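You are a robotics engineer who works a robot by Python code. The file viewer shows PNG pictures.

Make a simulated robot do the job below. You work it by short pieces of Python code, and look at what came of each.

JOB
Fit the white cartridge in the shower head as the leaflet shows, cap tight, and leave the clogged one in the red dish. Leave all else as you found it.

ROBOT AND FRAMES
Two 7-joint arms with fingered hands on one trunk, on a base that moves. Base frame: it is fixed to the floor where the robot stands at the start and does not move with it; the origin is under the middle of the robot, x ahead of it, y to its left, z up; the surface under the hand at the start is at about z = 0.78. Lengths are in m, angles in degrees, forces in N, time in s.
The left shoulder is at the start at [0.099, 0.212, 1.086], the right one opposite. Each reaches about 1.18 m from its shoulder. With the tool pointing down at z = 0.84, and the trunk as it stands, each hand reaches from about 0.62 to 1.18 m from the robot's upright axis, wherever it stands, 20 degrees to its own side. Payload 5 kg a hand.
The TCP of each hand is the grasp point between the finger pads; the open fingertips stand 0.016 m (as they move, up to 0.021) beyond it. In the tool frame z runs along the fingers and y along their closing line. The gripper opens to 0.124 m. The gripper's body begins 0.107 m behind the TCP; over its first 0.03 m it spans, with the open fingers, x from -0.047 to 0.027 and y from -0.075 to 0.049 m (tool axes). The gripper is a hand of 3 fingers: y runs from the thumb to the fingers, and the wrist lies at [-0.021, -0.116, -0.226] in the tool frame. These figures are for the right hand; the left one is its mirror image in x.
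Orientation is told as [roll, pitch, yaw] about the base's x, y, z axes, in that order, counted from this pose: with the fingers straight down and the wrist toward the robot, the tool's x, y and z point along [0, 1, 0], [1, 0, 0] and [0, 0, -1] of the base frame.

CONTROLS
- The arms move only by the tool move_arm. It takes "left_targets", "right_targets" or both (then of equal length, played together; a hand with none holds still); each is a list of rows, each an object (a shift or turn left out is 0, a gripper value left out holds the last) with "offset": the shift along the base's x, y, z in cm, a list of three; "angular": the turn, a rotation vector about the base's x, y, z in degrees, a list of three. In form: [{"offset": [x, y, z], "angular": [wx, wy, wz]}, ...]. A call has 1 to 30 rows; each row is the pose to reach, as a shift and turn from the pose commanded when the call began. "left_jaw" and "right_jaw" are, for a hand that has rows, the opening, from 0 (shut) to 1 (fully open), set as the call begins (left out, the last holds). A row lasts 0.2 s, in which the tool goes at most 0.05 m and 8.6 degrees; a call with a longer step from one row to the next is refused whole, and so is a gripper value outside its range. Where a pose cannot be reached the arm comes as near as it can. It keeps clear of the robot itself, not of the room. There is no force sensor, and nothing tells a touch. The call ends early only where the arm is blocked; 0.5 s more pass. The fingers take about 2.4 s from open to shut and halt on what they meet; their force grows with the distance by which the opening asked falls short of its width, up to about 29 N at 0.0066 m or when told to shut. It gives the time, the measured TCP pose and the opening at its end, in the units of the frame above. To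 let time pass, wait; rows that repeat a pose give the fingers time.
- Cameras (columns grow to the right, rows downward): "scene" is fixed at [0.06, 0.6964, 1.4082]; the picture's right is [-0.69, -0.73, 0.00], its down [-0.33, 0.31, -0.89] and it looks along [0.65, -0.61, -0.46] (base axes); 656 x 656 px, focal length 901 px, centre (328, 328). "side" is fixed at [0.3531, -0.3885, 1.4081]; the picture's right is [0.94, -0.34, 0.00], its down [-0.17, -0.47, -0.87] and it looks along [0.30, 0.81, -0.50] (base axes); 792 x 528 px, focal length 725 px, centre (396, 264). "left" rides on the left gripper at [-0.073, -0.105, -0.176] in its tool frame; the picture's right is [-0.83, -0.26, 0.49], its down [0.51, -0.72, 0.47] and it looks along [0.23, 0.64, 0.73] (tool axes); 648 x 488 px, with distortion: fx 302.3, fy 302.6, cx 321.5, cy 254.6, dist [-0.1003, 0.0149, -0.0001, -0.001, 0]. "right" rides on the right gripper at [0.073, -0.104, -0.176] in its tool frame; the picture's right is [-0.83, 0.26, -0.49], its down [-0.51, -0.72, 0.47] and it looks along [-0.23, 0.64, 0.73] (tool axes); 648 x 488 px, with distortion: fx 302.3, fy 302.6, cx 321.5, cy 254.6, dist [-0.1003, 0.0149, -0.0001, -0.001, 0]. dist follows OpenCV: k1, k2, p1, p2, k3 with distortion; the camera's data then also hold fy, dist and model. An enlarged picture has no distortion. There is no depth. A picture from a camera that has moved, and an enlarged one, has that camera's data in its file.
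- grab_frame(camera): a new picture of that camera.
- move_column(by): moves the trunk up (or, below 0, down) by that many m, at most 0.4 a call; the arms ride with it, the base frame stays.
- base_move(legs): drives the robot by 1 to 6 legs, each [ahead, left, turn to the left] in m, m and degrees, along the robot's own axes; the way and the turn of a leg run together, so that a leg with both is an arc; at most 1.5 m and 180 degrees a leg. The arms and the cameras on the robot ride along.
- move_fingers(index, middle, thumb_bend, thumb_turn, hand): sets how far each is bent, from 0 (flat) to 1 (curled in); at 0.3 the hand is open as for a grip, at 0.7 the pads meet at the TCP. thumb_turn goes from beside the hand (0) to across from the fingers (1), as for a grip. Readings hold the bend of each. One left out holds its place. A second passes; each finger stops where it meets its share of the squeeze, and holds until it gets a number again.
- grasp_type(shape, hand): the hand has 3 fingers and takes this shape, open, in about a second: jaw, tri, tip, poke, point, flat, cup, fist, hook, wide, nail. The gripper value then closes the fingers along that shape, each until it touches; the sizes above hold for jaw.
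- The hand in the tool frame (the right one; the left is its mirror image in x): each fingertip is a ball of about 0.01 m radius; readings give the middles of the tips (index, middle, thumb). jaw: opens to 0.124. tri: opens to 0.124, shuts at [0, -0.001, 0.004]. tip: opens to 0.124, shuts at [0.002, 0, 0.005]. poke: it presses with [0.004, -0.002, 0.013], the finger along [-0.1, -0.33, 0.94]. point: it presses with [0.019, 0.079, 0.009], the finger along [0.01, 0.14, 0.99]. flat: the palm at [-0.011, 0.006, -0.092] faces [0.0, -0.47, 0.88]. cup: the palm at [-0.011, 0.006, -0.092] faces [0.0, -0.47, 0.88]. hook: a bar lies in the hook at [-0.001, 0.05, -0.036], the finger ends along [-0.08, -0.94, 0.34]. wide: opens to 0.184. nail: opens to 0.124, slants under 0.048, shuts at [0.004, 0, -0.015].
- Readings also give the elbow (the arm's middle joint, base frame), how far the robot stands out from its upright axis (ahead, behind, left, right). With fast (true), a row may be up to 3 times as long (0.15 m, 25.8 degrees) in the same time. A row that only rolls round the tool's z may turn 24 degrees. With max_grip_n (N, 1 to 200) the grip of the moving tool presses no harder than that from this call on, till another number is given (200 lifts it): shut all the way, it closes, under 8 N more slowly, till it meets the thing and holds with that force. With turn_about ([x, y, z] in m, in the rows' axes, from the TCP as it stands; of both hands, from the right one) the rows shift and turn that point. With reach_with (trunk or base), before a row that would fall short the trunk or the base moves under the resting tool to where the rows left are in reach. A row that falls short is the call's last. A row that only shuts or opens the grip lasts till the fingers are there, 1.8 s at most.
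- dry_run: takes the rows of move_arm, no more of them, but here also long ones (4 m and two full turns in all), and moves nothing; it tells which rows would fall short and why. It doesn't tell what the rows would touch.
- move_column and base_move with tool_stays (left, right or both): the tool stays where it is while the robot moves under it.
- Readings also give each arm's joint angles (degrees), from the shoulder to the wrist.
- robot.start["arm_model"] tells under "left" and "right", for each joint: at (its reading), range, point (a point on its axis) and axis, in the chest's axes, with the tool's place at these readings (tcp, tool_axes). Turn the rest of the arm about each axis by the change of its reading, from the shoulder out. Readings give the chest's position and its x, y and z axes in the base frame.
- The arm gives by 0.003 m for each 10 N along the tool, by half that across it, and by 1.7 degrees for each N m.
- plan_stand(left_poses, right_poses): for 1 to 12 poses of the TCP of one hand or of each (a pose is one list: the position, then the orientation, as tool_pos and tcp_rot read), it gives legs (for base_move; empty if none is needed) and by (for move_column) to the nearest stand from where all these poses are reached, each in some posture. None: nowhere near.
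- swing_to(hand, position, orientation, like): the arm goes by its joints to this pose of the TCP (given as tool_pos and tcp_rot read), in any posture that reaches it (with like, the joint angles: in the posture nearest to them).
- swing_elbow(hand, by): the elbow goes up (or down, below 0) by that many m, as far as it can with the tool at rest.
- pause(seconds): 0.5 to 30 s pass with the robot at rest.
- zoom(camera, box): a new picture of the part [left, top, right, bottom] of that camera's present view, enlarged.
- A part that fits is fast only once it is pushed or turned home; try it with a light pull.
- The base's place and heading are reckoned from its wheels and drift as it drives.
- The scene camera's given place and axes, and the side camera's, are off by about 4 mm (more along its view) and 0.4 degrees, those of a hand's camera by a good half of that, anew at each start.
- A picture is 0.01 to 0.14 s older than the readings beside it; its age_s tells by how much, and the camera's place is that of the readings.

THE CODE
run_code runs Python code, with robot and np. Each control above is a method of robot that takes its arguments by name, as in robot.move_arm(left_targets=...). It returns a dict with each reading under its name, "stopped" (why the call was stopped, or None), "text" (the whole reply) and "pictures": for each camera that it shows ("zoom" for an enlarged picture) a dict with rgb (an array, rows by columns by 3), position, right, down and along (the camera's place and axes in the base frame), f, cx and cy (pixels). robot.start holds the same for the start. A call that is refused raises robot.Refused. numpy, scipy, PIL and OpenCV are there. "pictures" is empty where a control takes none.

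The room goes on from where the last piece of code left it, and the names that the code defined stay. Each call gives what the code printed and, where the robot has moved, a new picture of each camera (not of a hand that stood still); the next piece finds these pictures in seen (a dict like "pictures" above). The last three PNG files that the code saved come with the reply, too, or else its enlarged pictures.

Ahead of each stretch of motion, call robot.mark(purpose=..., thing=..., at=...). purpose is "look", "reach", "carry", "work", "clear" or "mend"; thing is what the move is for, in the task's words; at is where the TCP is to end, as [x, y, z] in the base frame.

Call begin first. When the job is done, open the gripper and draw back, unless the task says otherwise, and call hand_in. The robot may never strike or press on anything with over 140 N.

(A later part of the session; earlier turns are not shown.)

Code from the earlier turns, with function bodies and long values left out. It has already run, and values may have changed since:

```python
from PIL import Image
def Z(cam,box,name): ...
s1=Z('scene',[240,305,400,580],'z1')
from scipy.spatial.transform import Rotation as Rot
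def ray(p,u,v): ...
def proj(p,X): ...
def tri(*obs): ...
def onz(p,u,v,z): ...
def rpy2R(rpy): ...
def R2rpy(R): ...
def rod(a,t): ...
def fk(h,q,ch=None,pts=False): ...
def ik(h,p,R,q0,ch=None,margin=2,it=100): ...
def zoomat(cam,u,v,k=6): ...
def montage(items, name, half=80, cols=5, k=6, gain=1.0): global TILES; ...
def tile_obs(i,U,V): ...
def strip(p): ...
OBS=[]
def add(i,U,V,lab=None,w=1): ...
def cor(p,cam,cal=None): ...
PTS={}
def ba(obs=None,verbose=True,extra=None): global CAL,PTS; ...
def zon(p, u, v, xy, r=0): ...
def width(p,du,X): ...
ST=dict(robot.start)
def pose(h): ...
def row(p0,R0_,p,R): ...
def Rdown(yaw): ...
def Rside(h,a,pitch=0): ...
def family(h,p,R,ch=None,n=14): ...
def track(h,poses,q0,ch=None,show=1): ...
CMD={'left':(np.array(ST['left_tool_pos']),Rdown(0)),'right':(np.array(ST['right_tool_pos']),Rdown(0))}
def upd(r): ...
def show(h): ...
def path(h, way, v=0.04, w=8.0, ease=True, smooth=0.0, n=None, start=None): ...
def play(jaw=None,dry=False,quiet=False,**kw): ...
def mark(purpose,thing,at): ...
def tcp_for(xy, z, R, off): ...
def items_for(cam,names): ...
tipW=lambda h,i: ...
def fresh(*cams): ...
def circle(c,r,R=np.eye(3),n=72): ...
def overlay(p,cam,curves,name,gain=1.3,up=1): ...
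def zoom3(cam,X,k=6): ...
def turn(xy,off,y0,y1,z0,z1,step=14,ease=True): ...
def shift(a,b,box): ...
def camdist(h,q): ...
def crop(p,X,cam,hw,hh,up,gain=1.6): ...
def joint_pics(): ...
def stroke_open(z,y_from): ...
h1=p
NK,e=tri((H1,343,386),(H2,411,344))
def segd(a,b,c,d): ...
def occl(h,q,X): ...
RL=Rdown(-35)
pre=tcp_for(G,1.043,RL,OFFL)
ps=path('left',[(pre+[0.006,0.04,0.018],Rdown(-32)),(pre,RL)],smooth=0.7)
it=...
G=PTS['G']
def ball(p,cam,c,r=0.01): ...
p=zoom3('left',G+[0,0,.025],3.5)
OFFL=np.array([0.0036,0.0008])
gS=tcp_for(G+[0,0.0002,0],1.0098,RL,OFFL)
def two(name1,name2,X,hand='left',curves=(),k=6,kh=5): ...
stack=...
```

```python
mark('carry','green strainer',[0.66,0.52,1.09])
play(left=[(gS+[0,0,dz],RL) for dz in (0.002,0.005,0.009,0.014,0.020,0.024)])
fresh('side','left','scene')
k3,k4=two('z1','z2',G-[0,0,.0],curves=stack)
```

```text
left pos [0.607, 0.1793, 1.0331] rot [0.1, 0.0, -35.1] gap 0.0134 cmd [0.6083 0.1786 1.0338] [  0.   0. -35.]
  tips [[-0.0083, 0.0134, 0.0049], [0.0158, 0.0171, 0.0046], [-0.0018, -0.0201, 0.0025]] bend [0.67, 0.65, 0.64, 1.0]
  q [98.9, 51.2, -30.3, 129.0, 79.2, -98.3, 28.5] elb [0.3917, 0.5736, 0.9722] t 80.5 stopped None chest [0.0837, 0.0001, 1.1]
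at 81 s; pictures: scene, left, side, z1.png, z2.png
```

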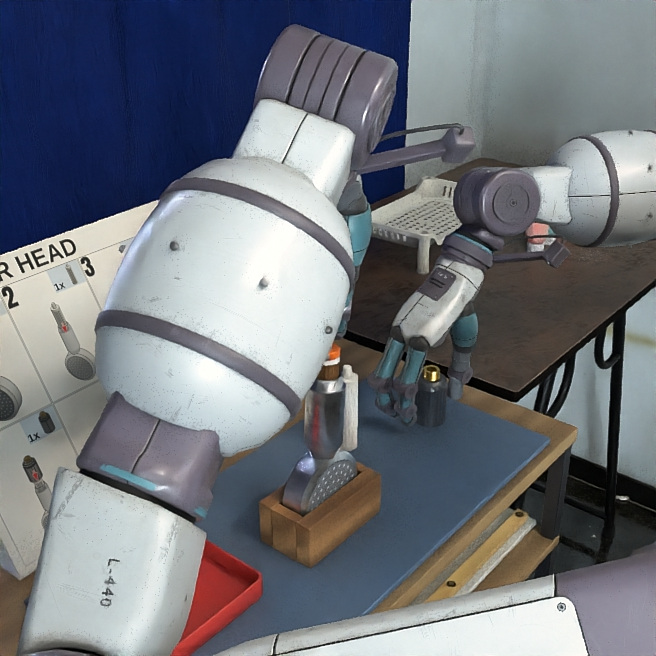

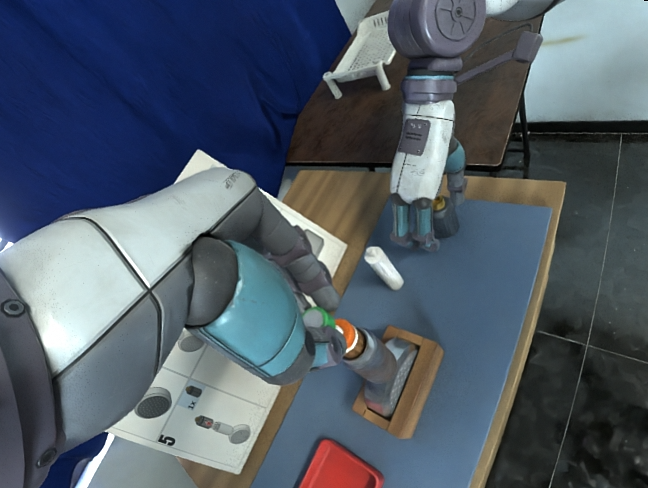

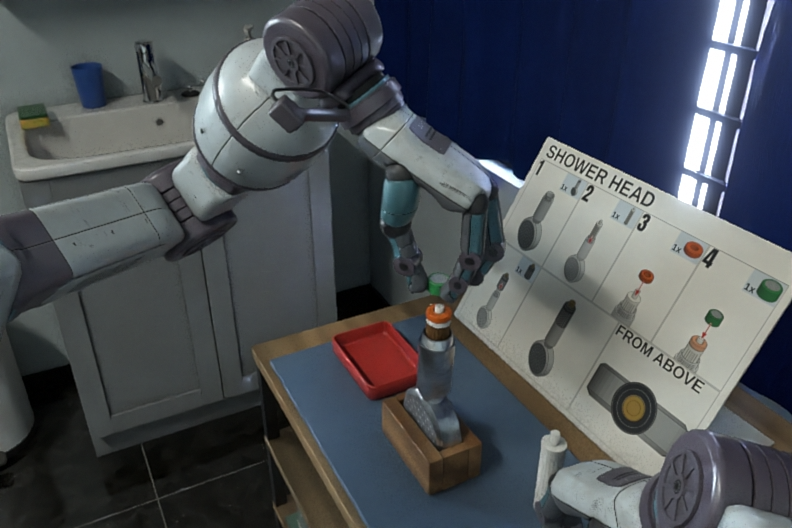

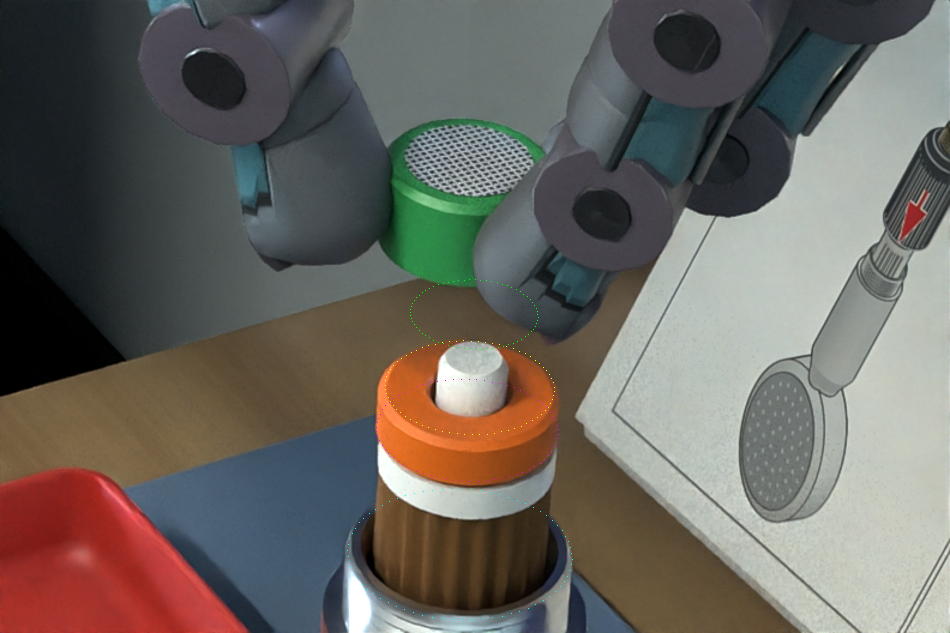

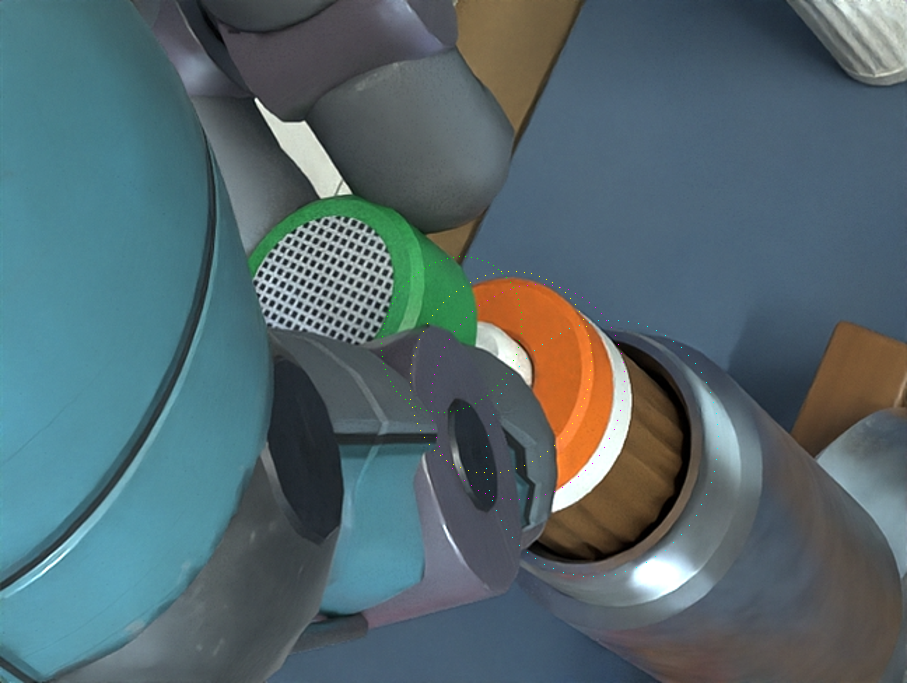

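```python
DISH=np.array([0.609,0.368])
def clear_pt(h,q,X):
    x,R,P,_=fk(h,q,None,True)
    def d(a,b):
        t=np.clip((X-a)@(b-a)/((b-a)@(b-a)),0,1);return np.linalg.norm(X-a-t*(b-a))
    cam=x+R@np.array([0.073*(1 if h=='right' else -1),-0.104,-0.176])
    return np.round([d(P[1],P[3])-.06,d(P[3],P[5])-.08,d(P[5],x+R@[0,-.04,-.11])-.05,np.linalg.norm(cam-X)-.03],3)
for yd in (10,25,45,70):
    q=np.array(ST['right_joint angles']);p0,R_=CMD['right']
    ps=path('right',[(p0+[0,0,.1],R_),(np.r_[G[:2],1.05],Rdown(70)),(np.r_[G[:2],0.985],Rdown(70)),(np.r_[G[:2],1.08],Rdown(70)),(np.r_[DISH,1.0],Rdown(yd)),(np.r_[DISH,0.882],Rdown(yd))])
    for p,R in ps: q,e=ik('right',p,R,q,margin=1)
    print(yd,np.round(q),round(e,4),np.round(fk('right',q,None,True)[2][3],2),clear_pt('right',q,np.r_[G[:2],1.003]),occl('right',q,np.r_[DISH,0.88]))
LW=(np.array([0.66,0.57,1.075]),RL)
q=np.array(ST['left_joint angles'])
for p,R in path('left',[LW]): q,e=ik('left',p,R,q,margin=1)
print(np.round(q),e,np.round(fk('left',q,None,True)[2][[3,5]],2),occl('left',q,np.r_[DISH,0.85]),occl('left',q,G))
```

```text
10 [ 144.  -10. -103.   96.   69.  -77.  101.] 0.0 [ 0.54 -0.1   1.22] [0.303 0.092 0.132 0.244] {'scene': array([0.523, 0.381, 0.158, 0.081]), 'side': array([-0.031,  0.03 ,  0.026,  0.086])}
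25 [ 142.   -6. -101.   98.   66.  -70.   87.] 0.0 [ 0.56 -0.13  1.21] [0.317 0.077 0.116 0.221] {'scene': array([0.542, 0.401, 0.18 , 0.098]), 'side': array([-0.007,  0.033,  0.017,  0.072])}
45 [138.  -1. -99.  98.  67. -60.  65.] 0.0 [ 0.57 -0.17  1.18] [0.332 0.055 0.092 0.186] {'scene': array([0.559, 0.42 , 0.204, 0.116]), 'side': array([0.029, 0.044, 0.012, 0.058])}
70 [132.   2. -94.  95.  79. -52.  29.] 0.0 [ 0.58 -0.19  1.14] [0.336 0.031 0.069 0.135] {'scene': array([0.56 , 0.425, 0.22 , 0.132]), 'side': array([0.068, 0.069, 0.024, 0.059])}
[ 87.  74. -13.  93.  95. -95. -20.] 8.117083052925965e-05 [[0.23 0.67 1.03]
 [0.58 0.65 1.3 ]] {'scene': array([0.105, 0.091, 0.081, 0.262]), 'side': array([0.378, 0.429, 0.413, 0.436])} {'scene': array([0.167, 0.19 , 0.173, 0.285]), 'side': array([0.425, 0.521, 0.477, 0.467])}
at 81 s; pictures: none, as the robot has not moved
```

```python
RR=Rdown(70);OFFR=np.array([-0.0036,0.0008])
OC=np.array([0.611,0.1822])
pl,_=CMD['left']
psl=path('left',[(pl+[0.004,0.03,0.02],RL),LW],smooth=0.5,v=0.042)
p0,R_=CMD['right']
pre=tcp_for(OC,1.034,RR,OFFR)
psr=path('right',[(p0+[0,0,0.085],R_),(np.array([0.645,0.0,1.0]),Rdown(80)),(pre+[0.005,-0.05,0.022],Rdown(72)),(pre,RR)],smooth=0.6,v=0.036)
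print(len(psl),len(psr))
for a,b in zip(psl+[psl[-1]]*9,psr): print(np.round(a[0],3),np.round(b[0],3))
play(left=psl,right=psr,dry=True)
```

```text
12 14
[0.609 0.186 1.039] [ 0.663 -0.04   0.826]
[0.612 0.208 1.051] [ 0.663 -0.04   0.845]
[0.617 0.247 1.056] [ 0.663 -0.04   0.876]
[0.623 0.289 1.059] [ 0.661 -0.037  0.91 ]
[0.628 0.33  1.061] [ 0.656 -0.024  0.942]
[0.634 0.372 1.063] [ 0.65  -0.011  0.974]
[0.639 0.413 1.066] [0.643 0.007 1.001]
[0.645 0.454 1.068] [0.636 0.037 1.016]
[0.65  0.496 1.071] [0.628 0.068 1.029]
[0.655 0.536 1.073] [0.62  0.1   1.042]
[0.659 0.561 1.074] [0.613 0.131 1.052]
[0.66  0.57  1.075] [0.61  0.16  1.044]
[0.66  0.57  1.075] [0.608 0.177 1.037]
[0.66  0.57  1.075] [0.607 0.183 1.034]
every row is in reach
left fingertips at the last pose, as now bent (base frame): [[0.666, 0.556, 1.07], [0.683, 0.574, 1.07], [0.643, 0.581, 1.072]]
right fingertips at the last pose, as now bent (base frame): [[0.615, 0.225, 1.028], [0.638, 0.217, 1.028], [0.593, 0.142, 1.029]]
at 81 s; pictures: scene, side
```

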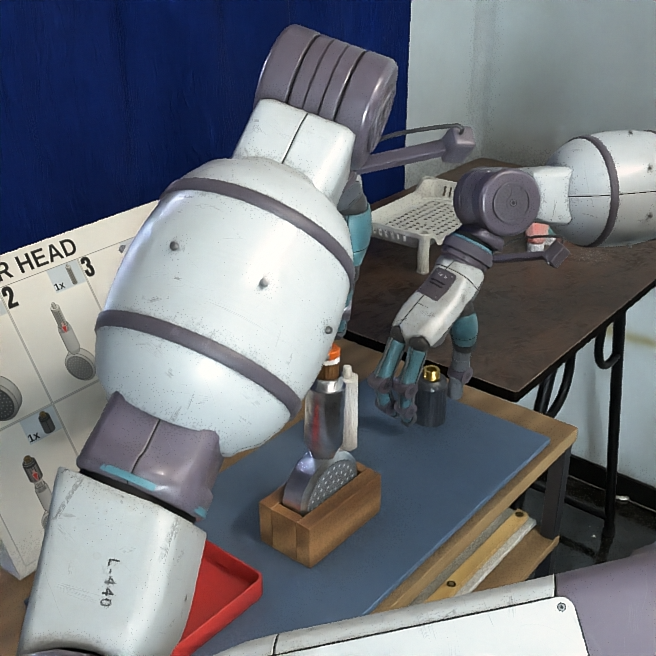

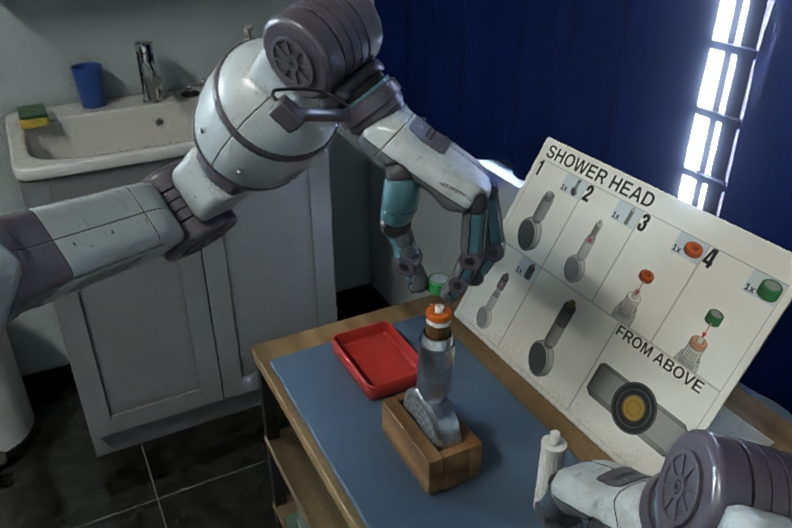

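```python
mark('reach','clogged cartridge',tcp_for(OC,0.985,RR,OFFR))
play(left=psl,right=psr)
fresh()
stack=[circle([0.611,0.1812,1.003],0.005),circle([0.611,0.1815,0.9965],0.013),circle([0.611,0.1818,0.989],0.013),circle([0.6109,0.1828,0.9667],0.0163)]
def views(X,hand='right',curves=(),cams=('scene','side'),kh=5):
    out={}
    for i,c in enumerate(list(cams)+[hand]):
        p=zoom3(c,X,6 if c in('scene','side') else kh);out[c]=p
        overlay(p,c,list(curves),'z%d'%(i+1),1.4,1)
    return out
V=views(np.r_[OC,0.995],curves=stack)
```

```text
left pos [0.6597, 0.5721, 1.0747] rot [0.0, 0.1, -35.1] gap 0.0114 cmd [0.66  0.57  1.075] [  0.   0. -35.]
  tips [[-0.0083, 0.0134, 0.0049], [0.0158, 0.016, 0.0044], [-0.0016, -0.02, 0.0037]] bend [0.68, 0.66, 0.66, 1.0]
  q [87.5, 74.3, -13.4, 92.8, 95.6, -94.9, -20.7] elb [0.2294, 0.671, 1.0288] t 83.8 stopped None chest [0.084, -0.0001, 1.0975]
right pos [0.6075, 0.1826, 1.0329] rot [0.0, 0.2, 70.0] gap 0.0645 cmd [0.6073 0.1827 1.034 ] [ 0.  0. 70.]
  tips [[0.0074, 0.0413, 0.0046], [-0.0155, 0.0423, 0.0059], [0.0001, -0.0424, 0.0045]] bend [0.49, 0.49, 0.48, 1.0]
  q [139.9, 23.4, -83.5, 109.7, 93.9, -61.8, 20.3] elb [0.537, -0.3687, 1.1985] t 83.8 stopped None chest [0.084, -0.0001, 1.0975]
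at 84 s; pictures: scene, right, left, side, z1.png, z2.png, z3.png
```

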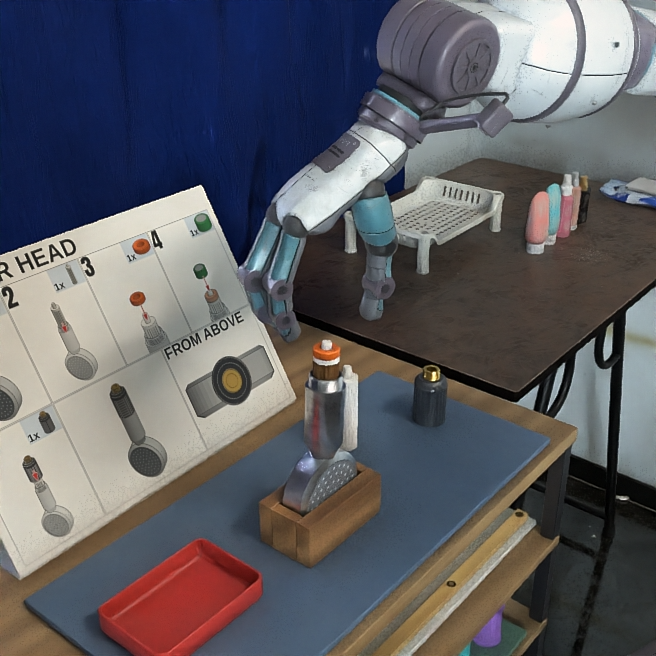

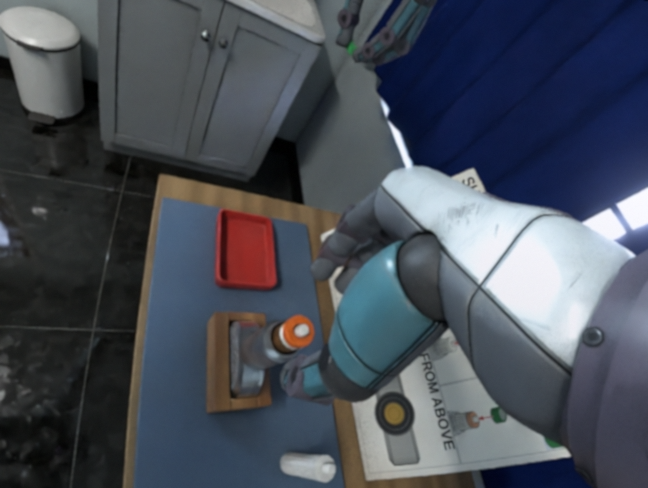

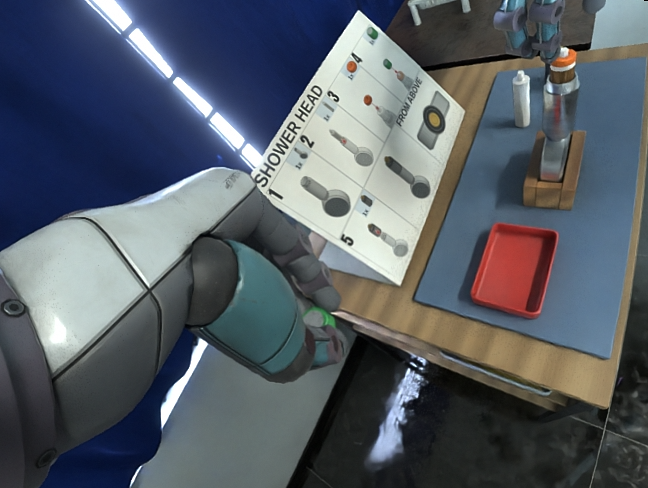

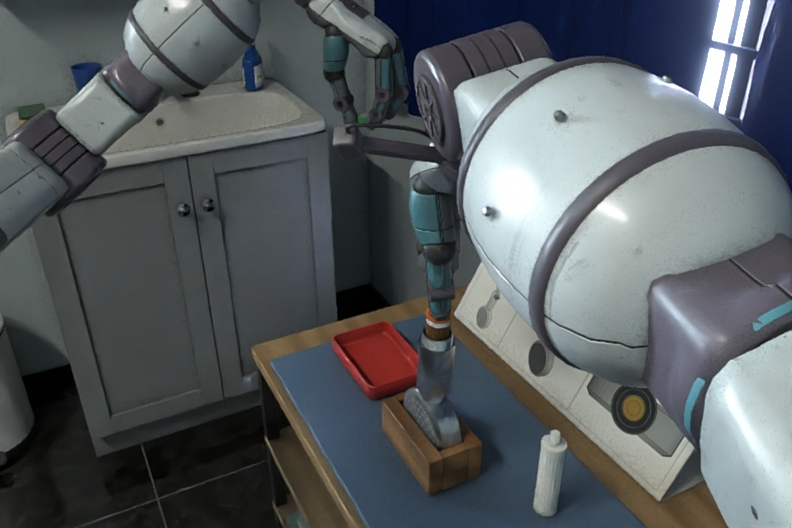

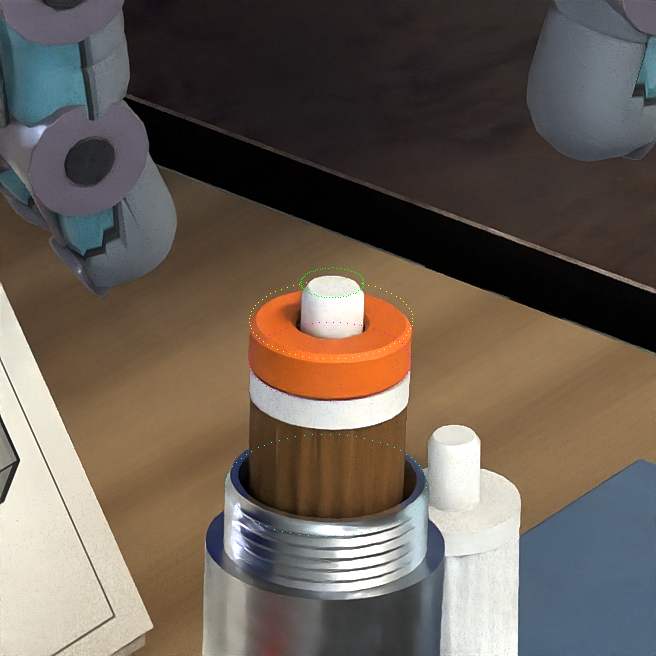

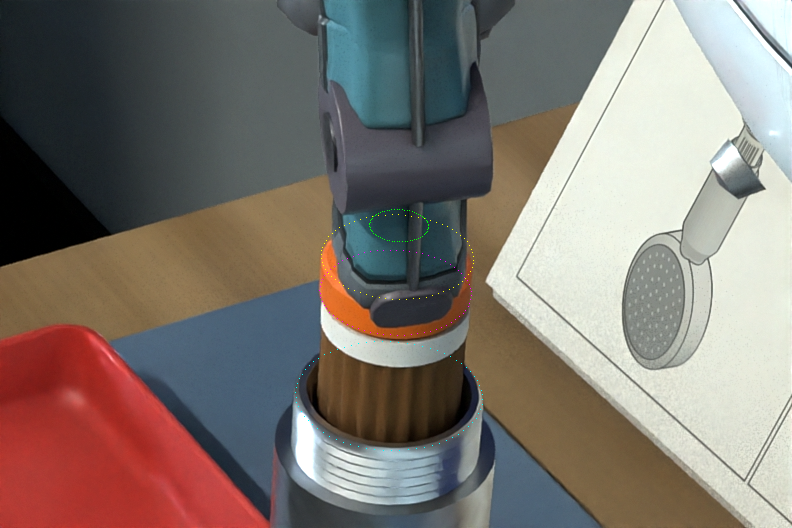

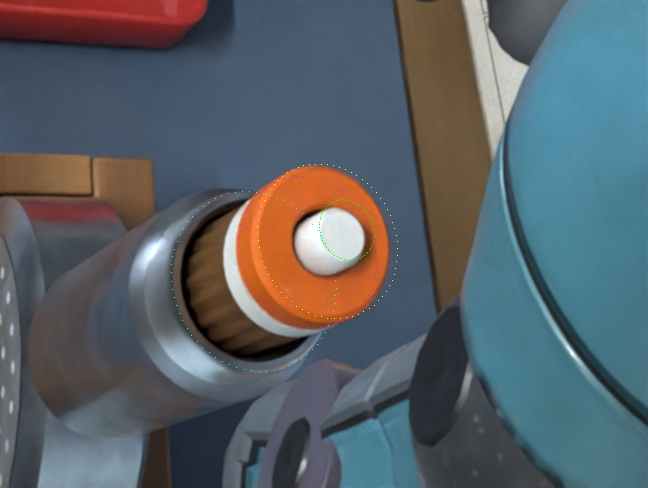

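```python
gC=tcp_for([0.6108,0.1824],0.9852,RR,OFFR)
play(right=path('right',[(gC,RR)],v=0.015),jaw=0.37,quiet=True)
play(right=[(gC,RR)],jaw=0.0,max_grip_n=7)
show('left')
fresh()
V=views(np.r_[OC,0.985],curves=stack,cams=('scene','left'))
```

```text
right pos [0.6073, 0.1845, 0.9837] rot [0.0, 0.1, 70.0] gap 0.0161 cmd [0.6071 0.1829 0.9852] [ 0.  0. 70.]
  tips [[0.0084, 0.0162, 0.0052], [-0.016, 0.0171, 0.0056], [0.0002, -0.0209, 0.0039]] bend [0.66, 0.65, 0.64, 1.0]
  q [136.3, 23.7, -85.6, 111.6, 88.9, -59.5, 21.8] elb [0.5467, -0.3692, 1.1686] t 86.7 stopped None chest [0.0839, -0.0, 1.0975]
left pos [0.6595, 0.5722, 1.0748] rot [0.0, 0.0, -35.1] gap 0.0129 cmd [0.66  0.57  1.075] [  0.   0. -35.]
  tips [[-0.0071, 0.0128, 0.0051], [0.0158, 0.016, 0.0044], [-0.0016, -0.02, 0.0037]] bend [0.68, 0.66, 0.65, 1.0]
  q [87.5, 74.3, -13.3, 92.9, 95.6, -94.9, -20.7] elb [0.2294, 0.671, 1.0288] t 86.7 stopped None chest [0.0839, -0.0, 1.0975]
at 87 s; pictures: scene, right, side, z1.png, z2.png, z3.png
```

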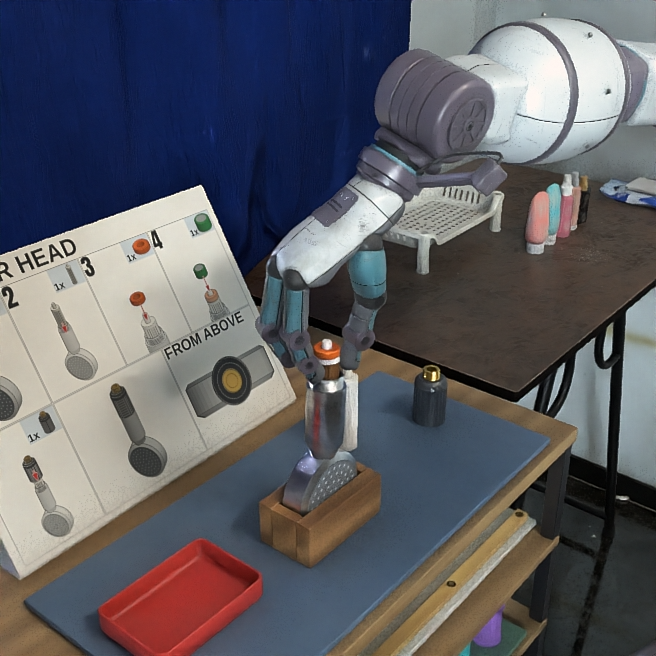

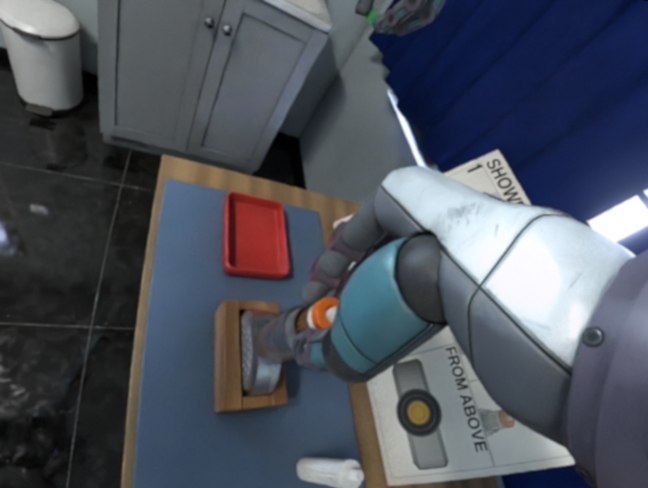

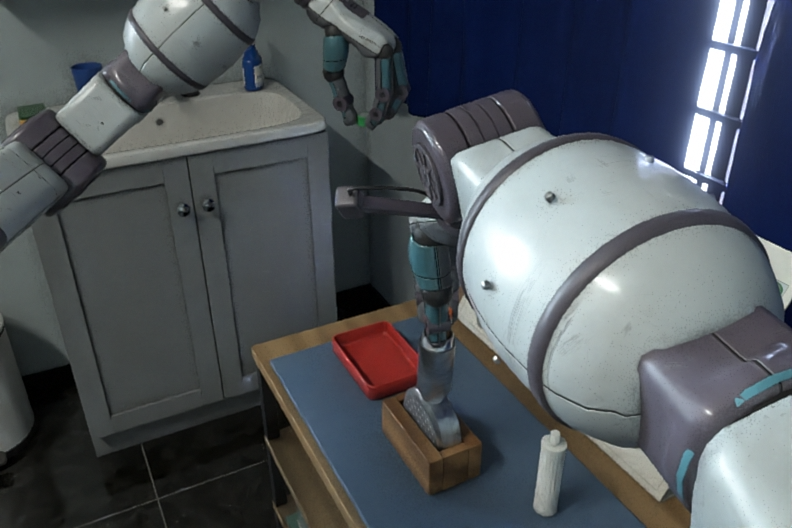

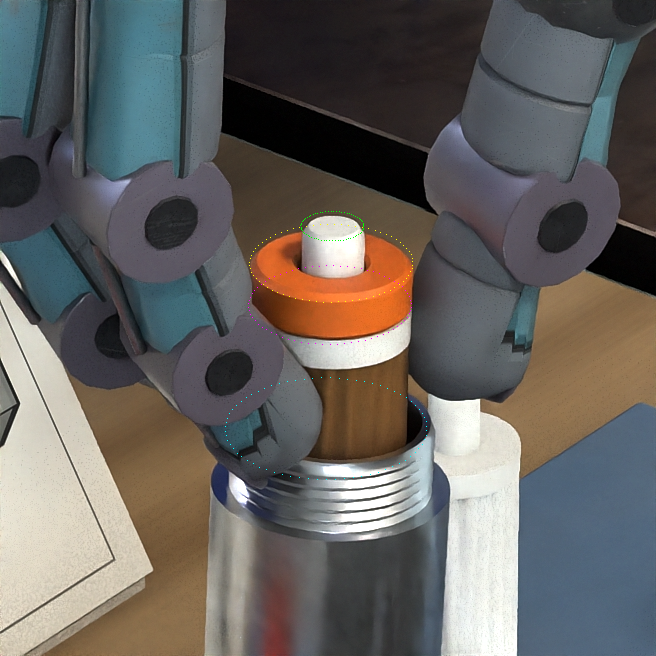

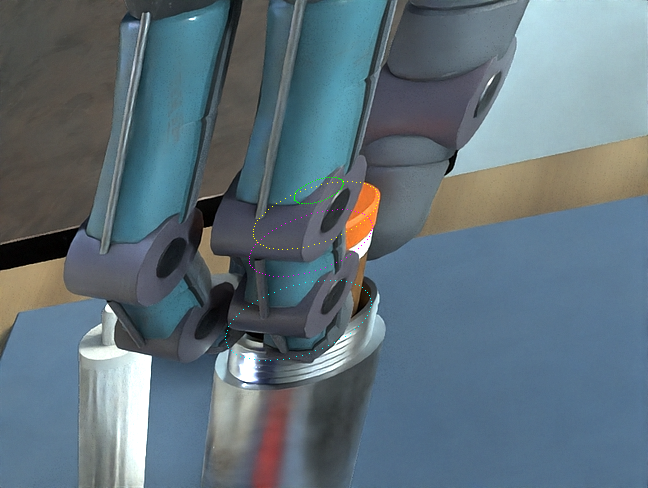

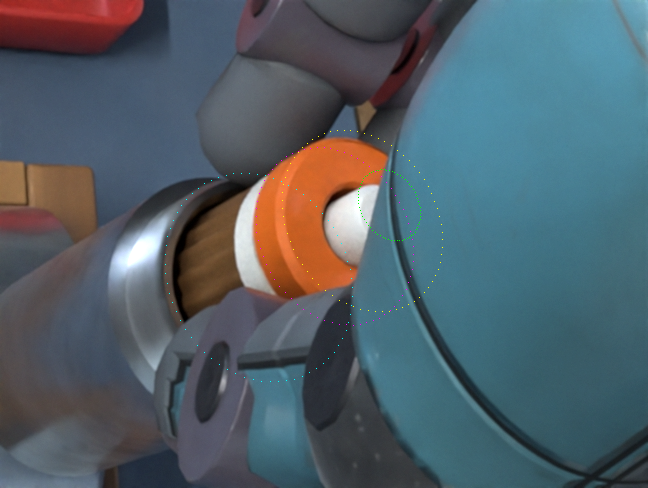

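```python
AX=np.array([0.002,-0.04,1.0])
mark('carry','clogged cartridge',np.r_[DISH,0.882])
play(right=[(gC+AX*dz,RR) for dz in (0.003,0.008,0.015,0.022)])
fresh()
b=Z('scene',[240,305,400,580],'z0');print('head',shift(s1,b,(310,385,400,450)))
V=views(np.r_[OC,0.99],curves=stack,cams=('scene','side'))
```

```text
right pos [0.608, 0.1829, 1.0079] rot [0.0, 0.1, 70.0] gap 0.0153 cmd [0.6072 0.182  1.0072] [ 0.  0. 70.]
  tips [[0.0075, 0.0161, 0.0045], [-0.0149, 0.0173, 0.0051], [-0.0003, -0.0202, 0.0045]] bend [0.66, 0.65, 0.64, 1.0]
  q [138.4, 23.7, -84.6, 110.8, 91.5, -60.5, 21.0] elb [0.542, -0.3719, 1.1804] t 88.0 stopped None chest [0.0834, 0.0004, 1.0956]
head (array([ 0.09, -1.4 ], dtype=float32), 0.826)
at 88 s; pictures: scene, right, side, z1.png, z2.png, z3.png
```

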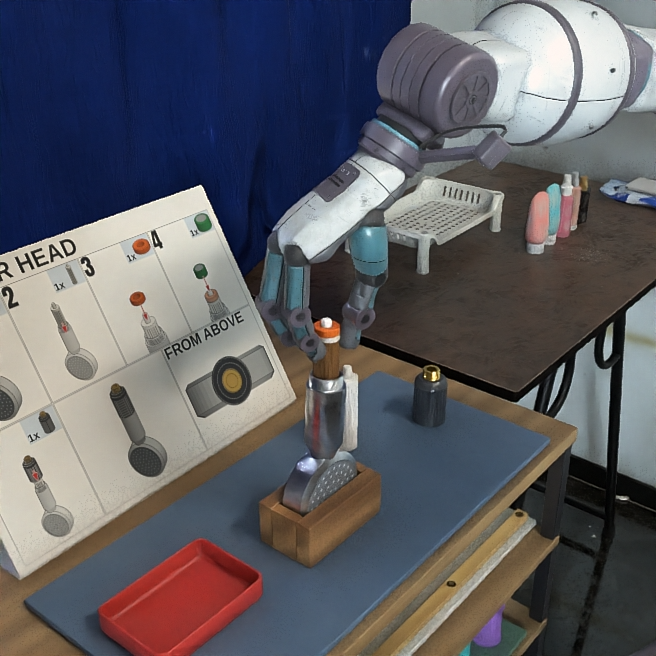

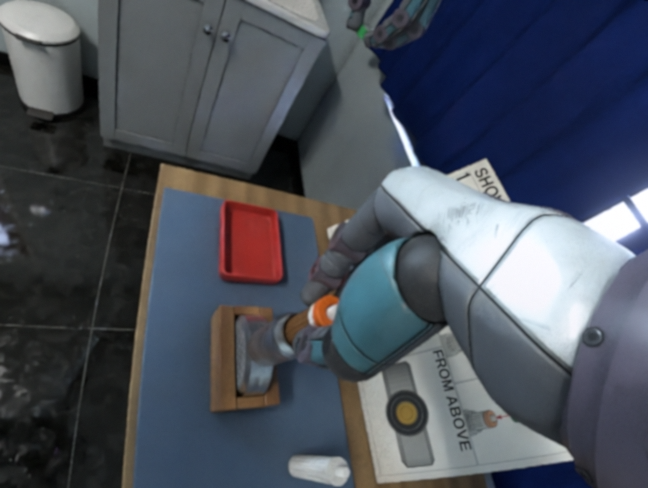

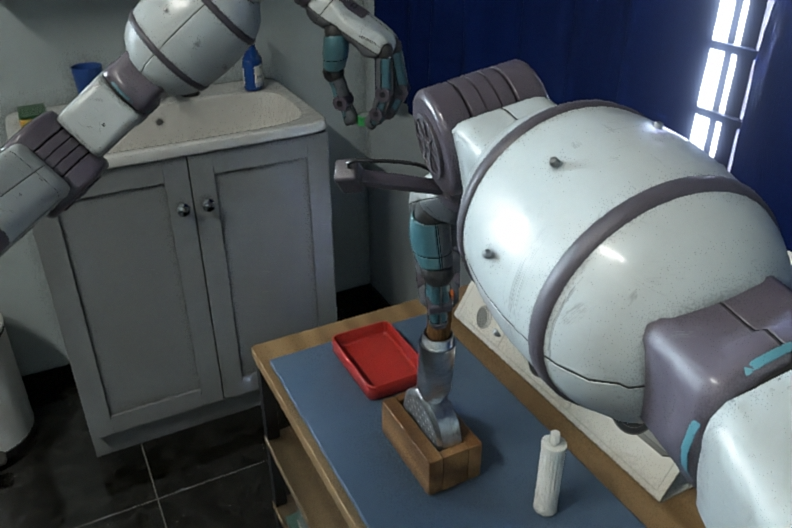

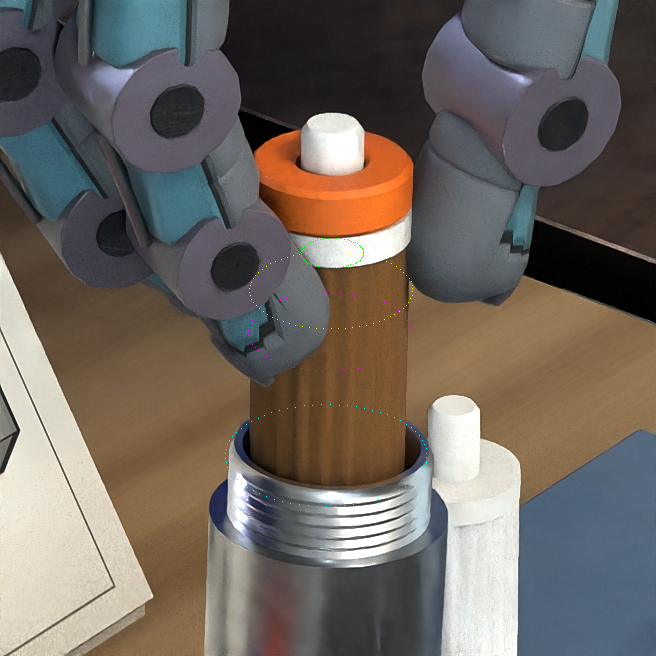

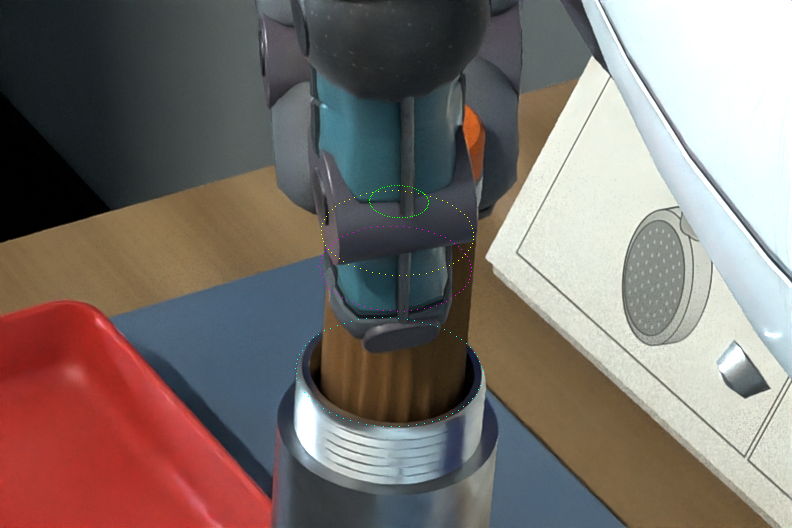

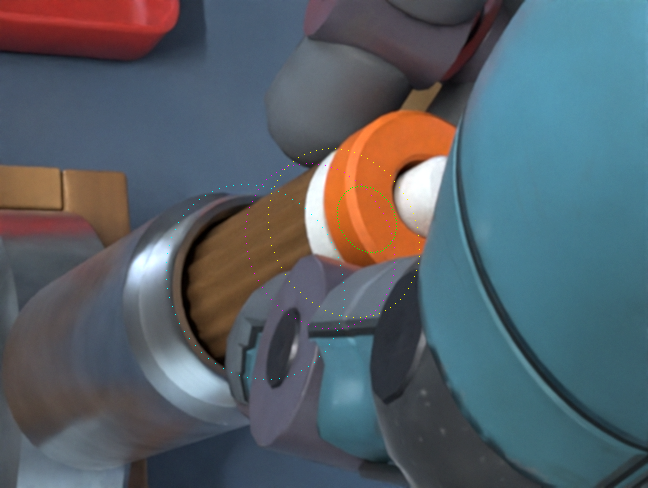

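```python
RD=Rdown(32)
up=[(gC+AX*dz,RR) for dz in (0.030,0.045,0.062,0.080)]
pD=tcp_for(DISH,0.903,RD,OFFR)
ps=up+path('right',[(gC+AX*0.103,RR),(np.array([0.608,0.26,1.075]),Rdown(55)),(pD+[0,-0.012,0.07],Rdown(35)),(pD,RD)],start=up[-1],smooth=0.5,v=0.034,w=7)
for p,R in ps: print(np.round(p,3),np.round(R2rpy(R)[2]))
play(right=ps,dry=True)
play(right=ps)
fresh()
cD=[circle(np.r_[DISH,0.903+0.0038],0.013),circle(np.r_[DISH,0.903-0.0917],0.013),circle(np.r_[DISH,0.791],0.013)]
VD={}
for i,c in enumerate(('scene','left','side')):
    p=zoom3(c,np.r_[DISH,0.855],{'scene':3.8,'left':3.8,'side':4.5}[c]);VD[c]=p;overlay(p,c,cD,'z%d'%(i+1),1.3,1.25)
```

```text
[0.607 0.182 1.015] 70.0
[0.607 0.181 1.03 ] 70.0
[0.607 0.18  1.047] 70.0
[0.607 0.18  1.065] 70.0
[0.607 0.179 1.072] 70.0
[0.607 0.186 1.085] 69.0
[0.608 0.215 1.082] 63.0
[0.608 0.248 1.077] 57.0
[0.608 0.275 1.06 ] 52.0
[0.607 0.297 1.036] 47.0
[0.607 0.32  1.013] 43.0
[0.607 0.343 0.989] 38.0
[0.606 0.36  0.962] 35.0
[0.606 0.366 0.93 ] 33.0
[0.606 0.369 0.91 ] 32.0
[0.606 0.371 0.903] 32.0
every row is in reach
right fingertips at the last pose, as now bent (base frame): [[0.616, 0.386, 0.897], [0.629, 0.367, 0.897], [0.59, 0.361, 0.898]]
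right pos [0.6055, 0.3695, 0.9024] rot [0.2, 0.1, 32.0] gap 0.0152 cmd [0.6064 0.3706 0.903 ] [ 0.  0. 32.]
  tips [[0.0075, 0.0161, 0.0045], [-0.0149, 0.0173, 0.0051], [-0.0003, -0.0202, 0.0045]] bend [0.66, 0.65, 0.64, 1.0]
  q [134.0, -3.3, -92.4, 98.2, 61.9, -74.4, 75.4] elb [0.5711, -0.1505, 1.154] t 91.8 stopped None chest [0.0831, -0.0005, 1.101]
at 92 s; pictures: scene, right, side, z1.png, z2.png, z3.png
```

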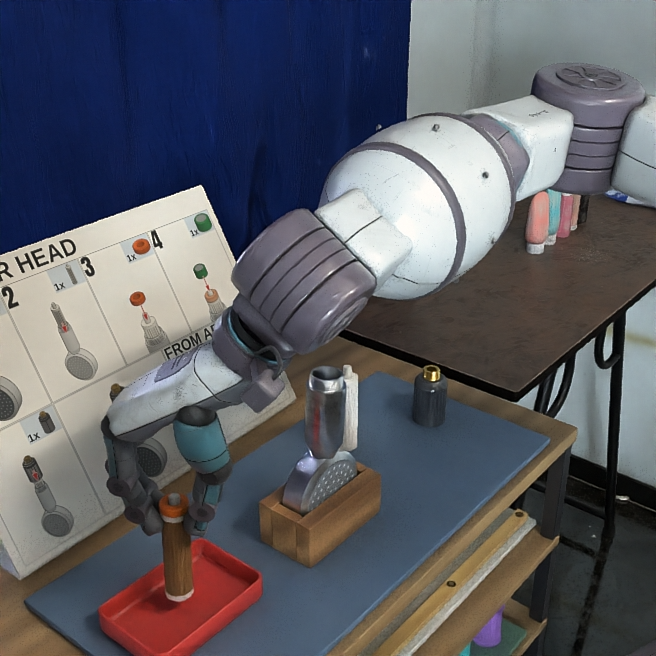

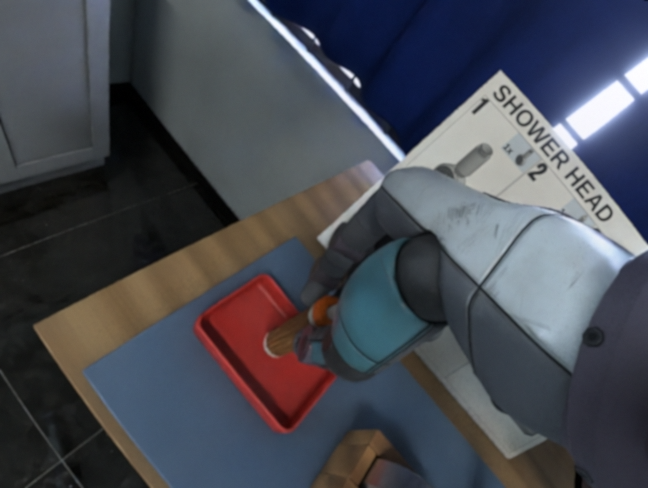

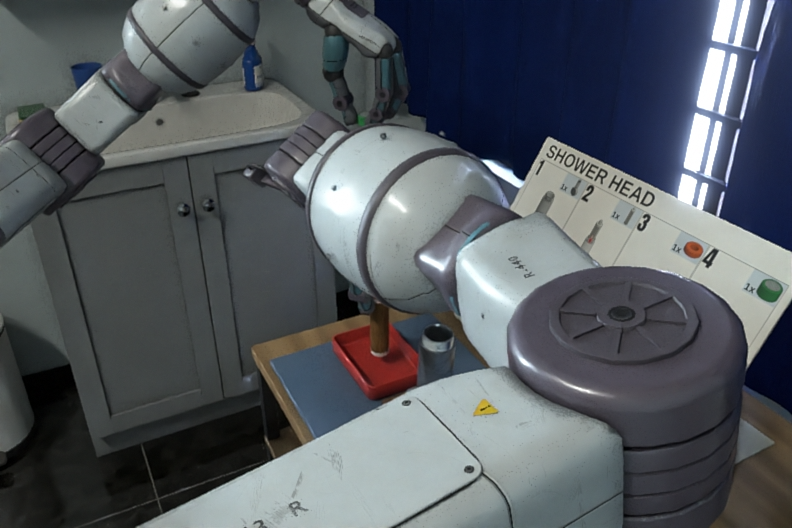

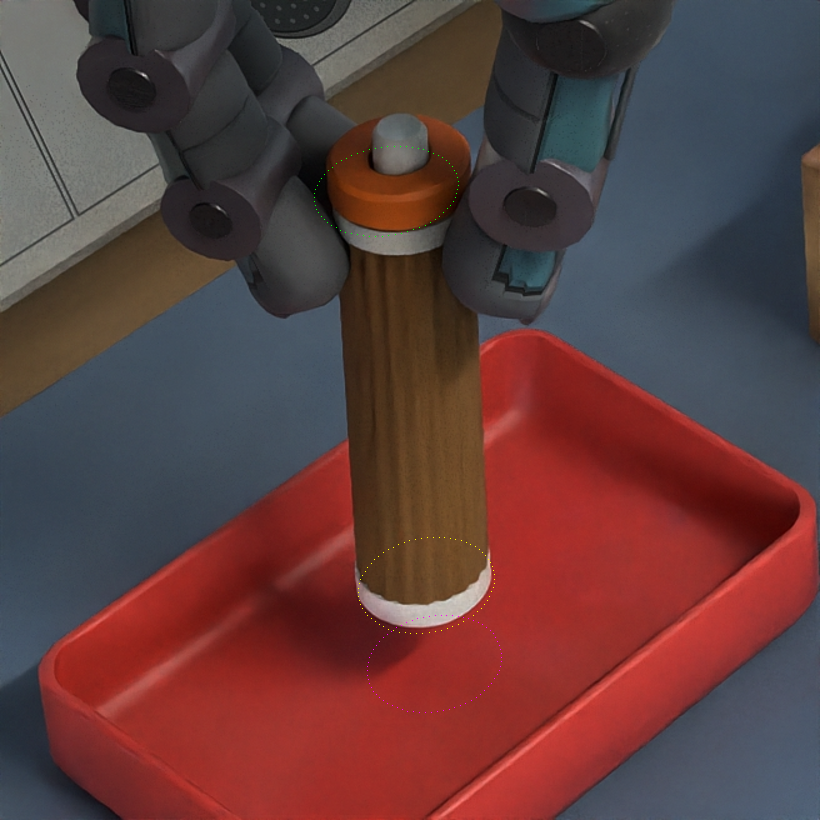

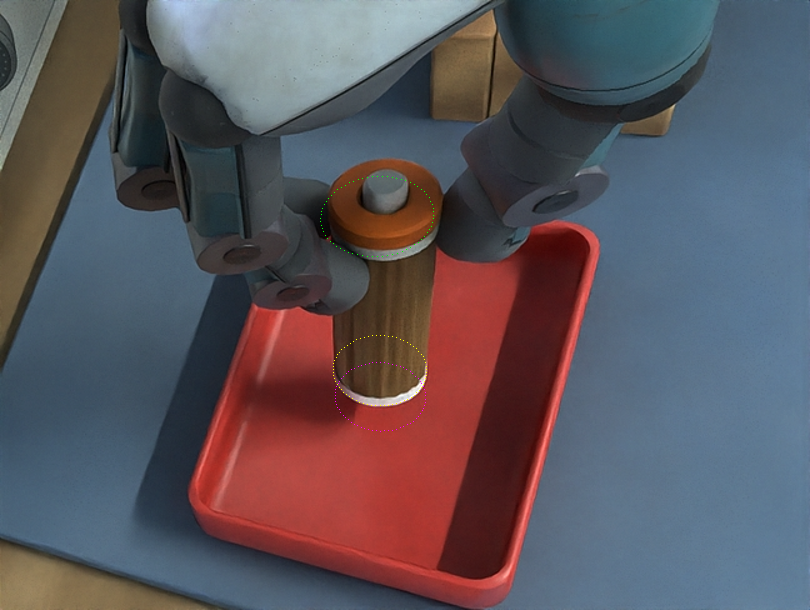

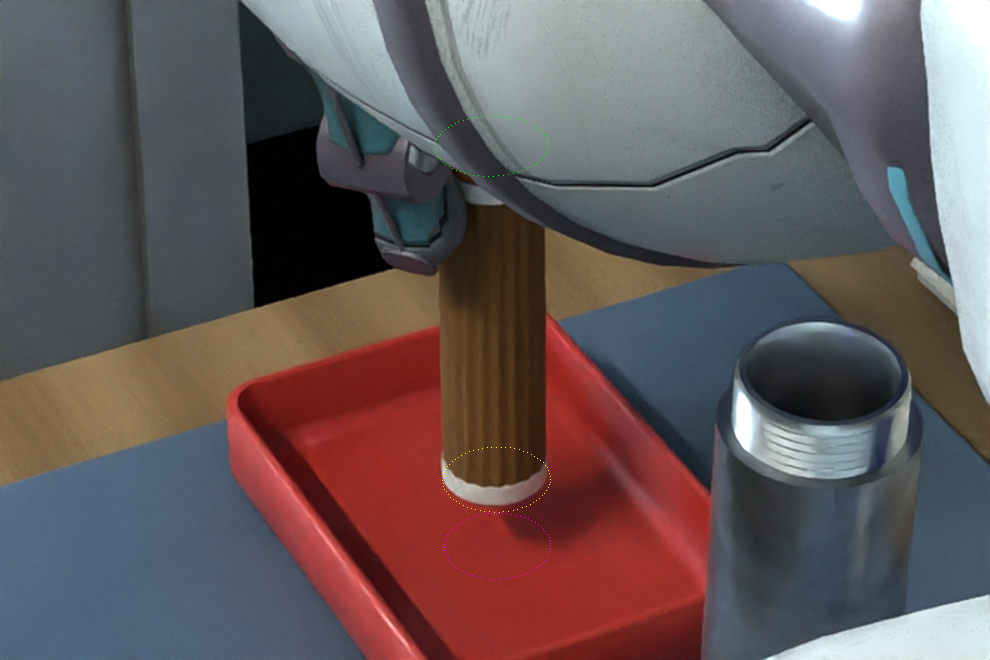

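```python
Rfix=Rot.from_rotvec([-0.023,0.0144,0]).as_matrix()@RD
tD=np.r_[pD[:2],0.8805]
play(right=path('right',[(tD,Rfix)],v=0.007))
fresh()
cD=[circle(np.r_[DISH+[-0.0013,-0.002],0.8805+0.0038],0.013),circle(np.r_[DISH+[-0.0013,-0.002],0.790],0.013)]
for i,c in enumerate(('scene','left','side')):
    p=zoom3(c,np.r_[DISH,0.84],{'scene':3.8,'left':3.8,'side':4.5}[c]);VD[c]=p;overlay(p,c,cD,'z%d'%(i+1),1.3,1.25)
```

```text
right pos [0.6077, 0.3704, 0.8825] rot [-0.6, 1.3, 31.8] gap 0.015 cmd [0.6064 0.3706 0.8805] [-0.7  1.4 32. ]
  tips [[0.0075, 0.0161, 0.0045], [-0.0149, 0.0173, 0.0051], [-0.0003, -0.0202, 0.0045]] bend [0.66, 0.65, 0.64, 1.0]
  q [132.3, -3.8, -92.3, 97.4, 61.2, -75.5, 74.3] elb [0.5711, -0.1444, 1.1345] t 93.1 stopped None chest [0.0827, 0.0001, 1.0973]
at 93 s; pictures: scene, right, side, z1.png, z2.png, z3.png
```

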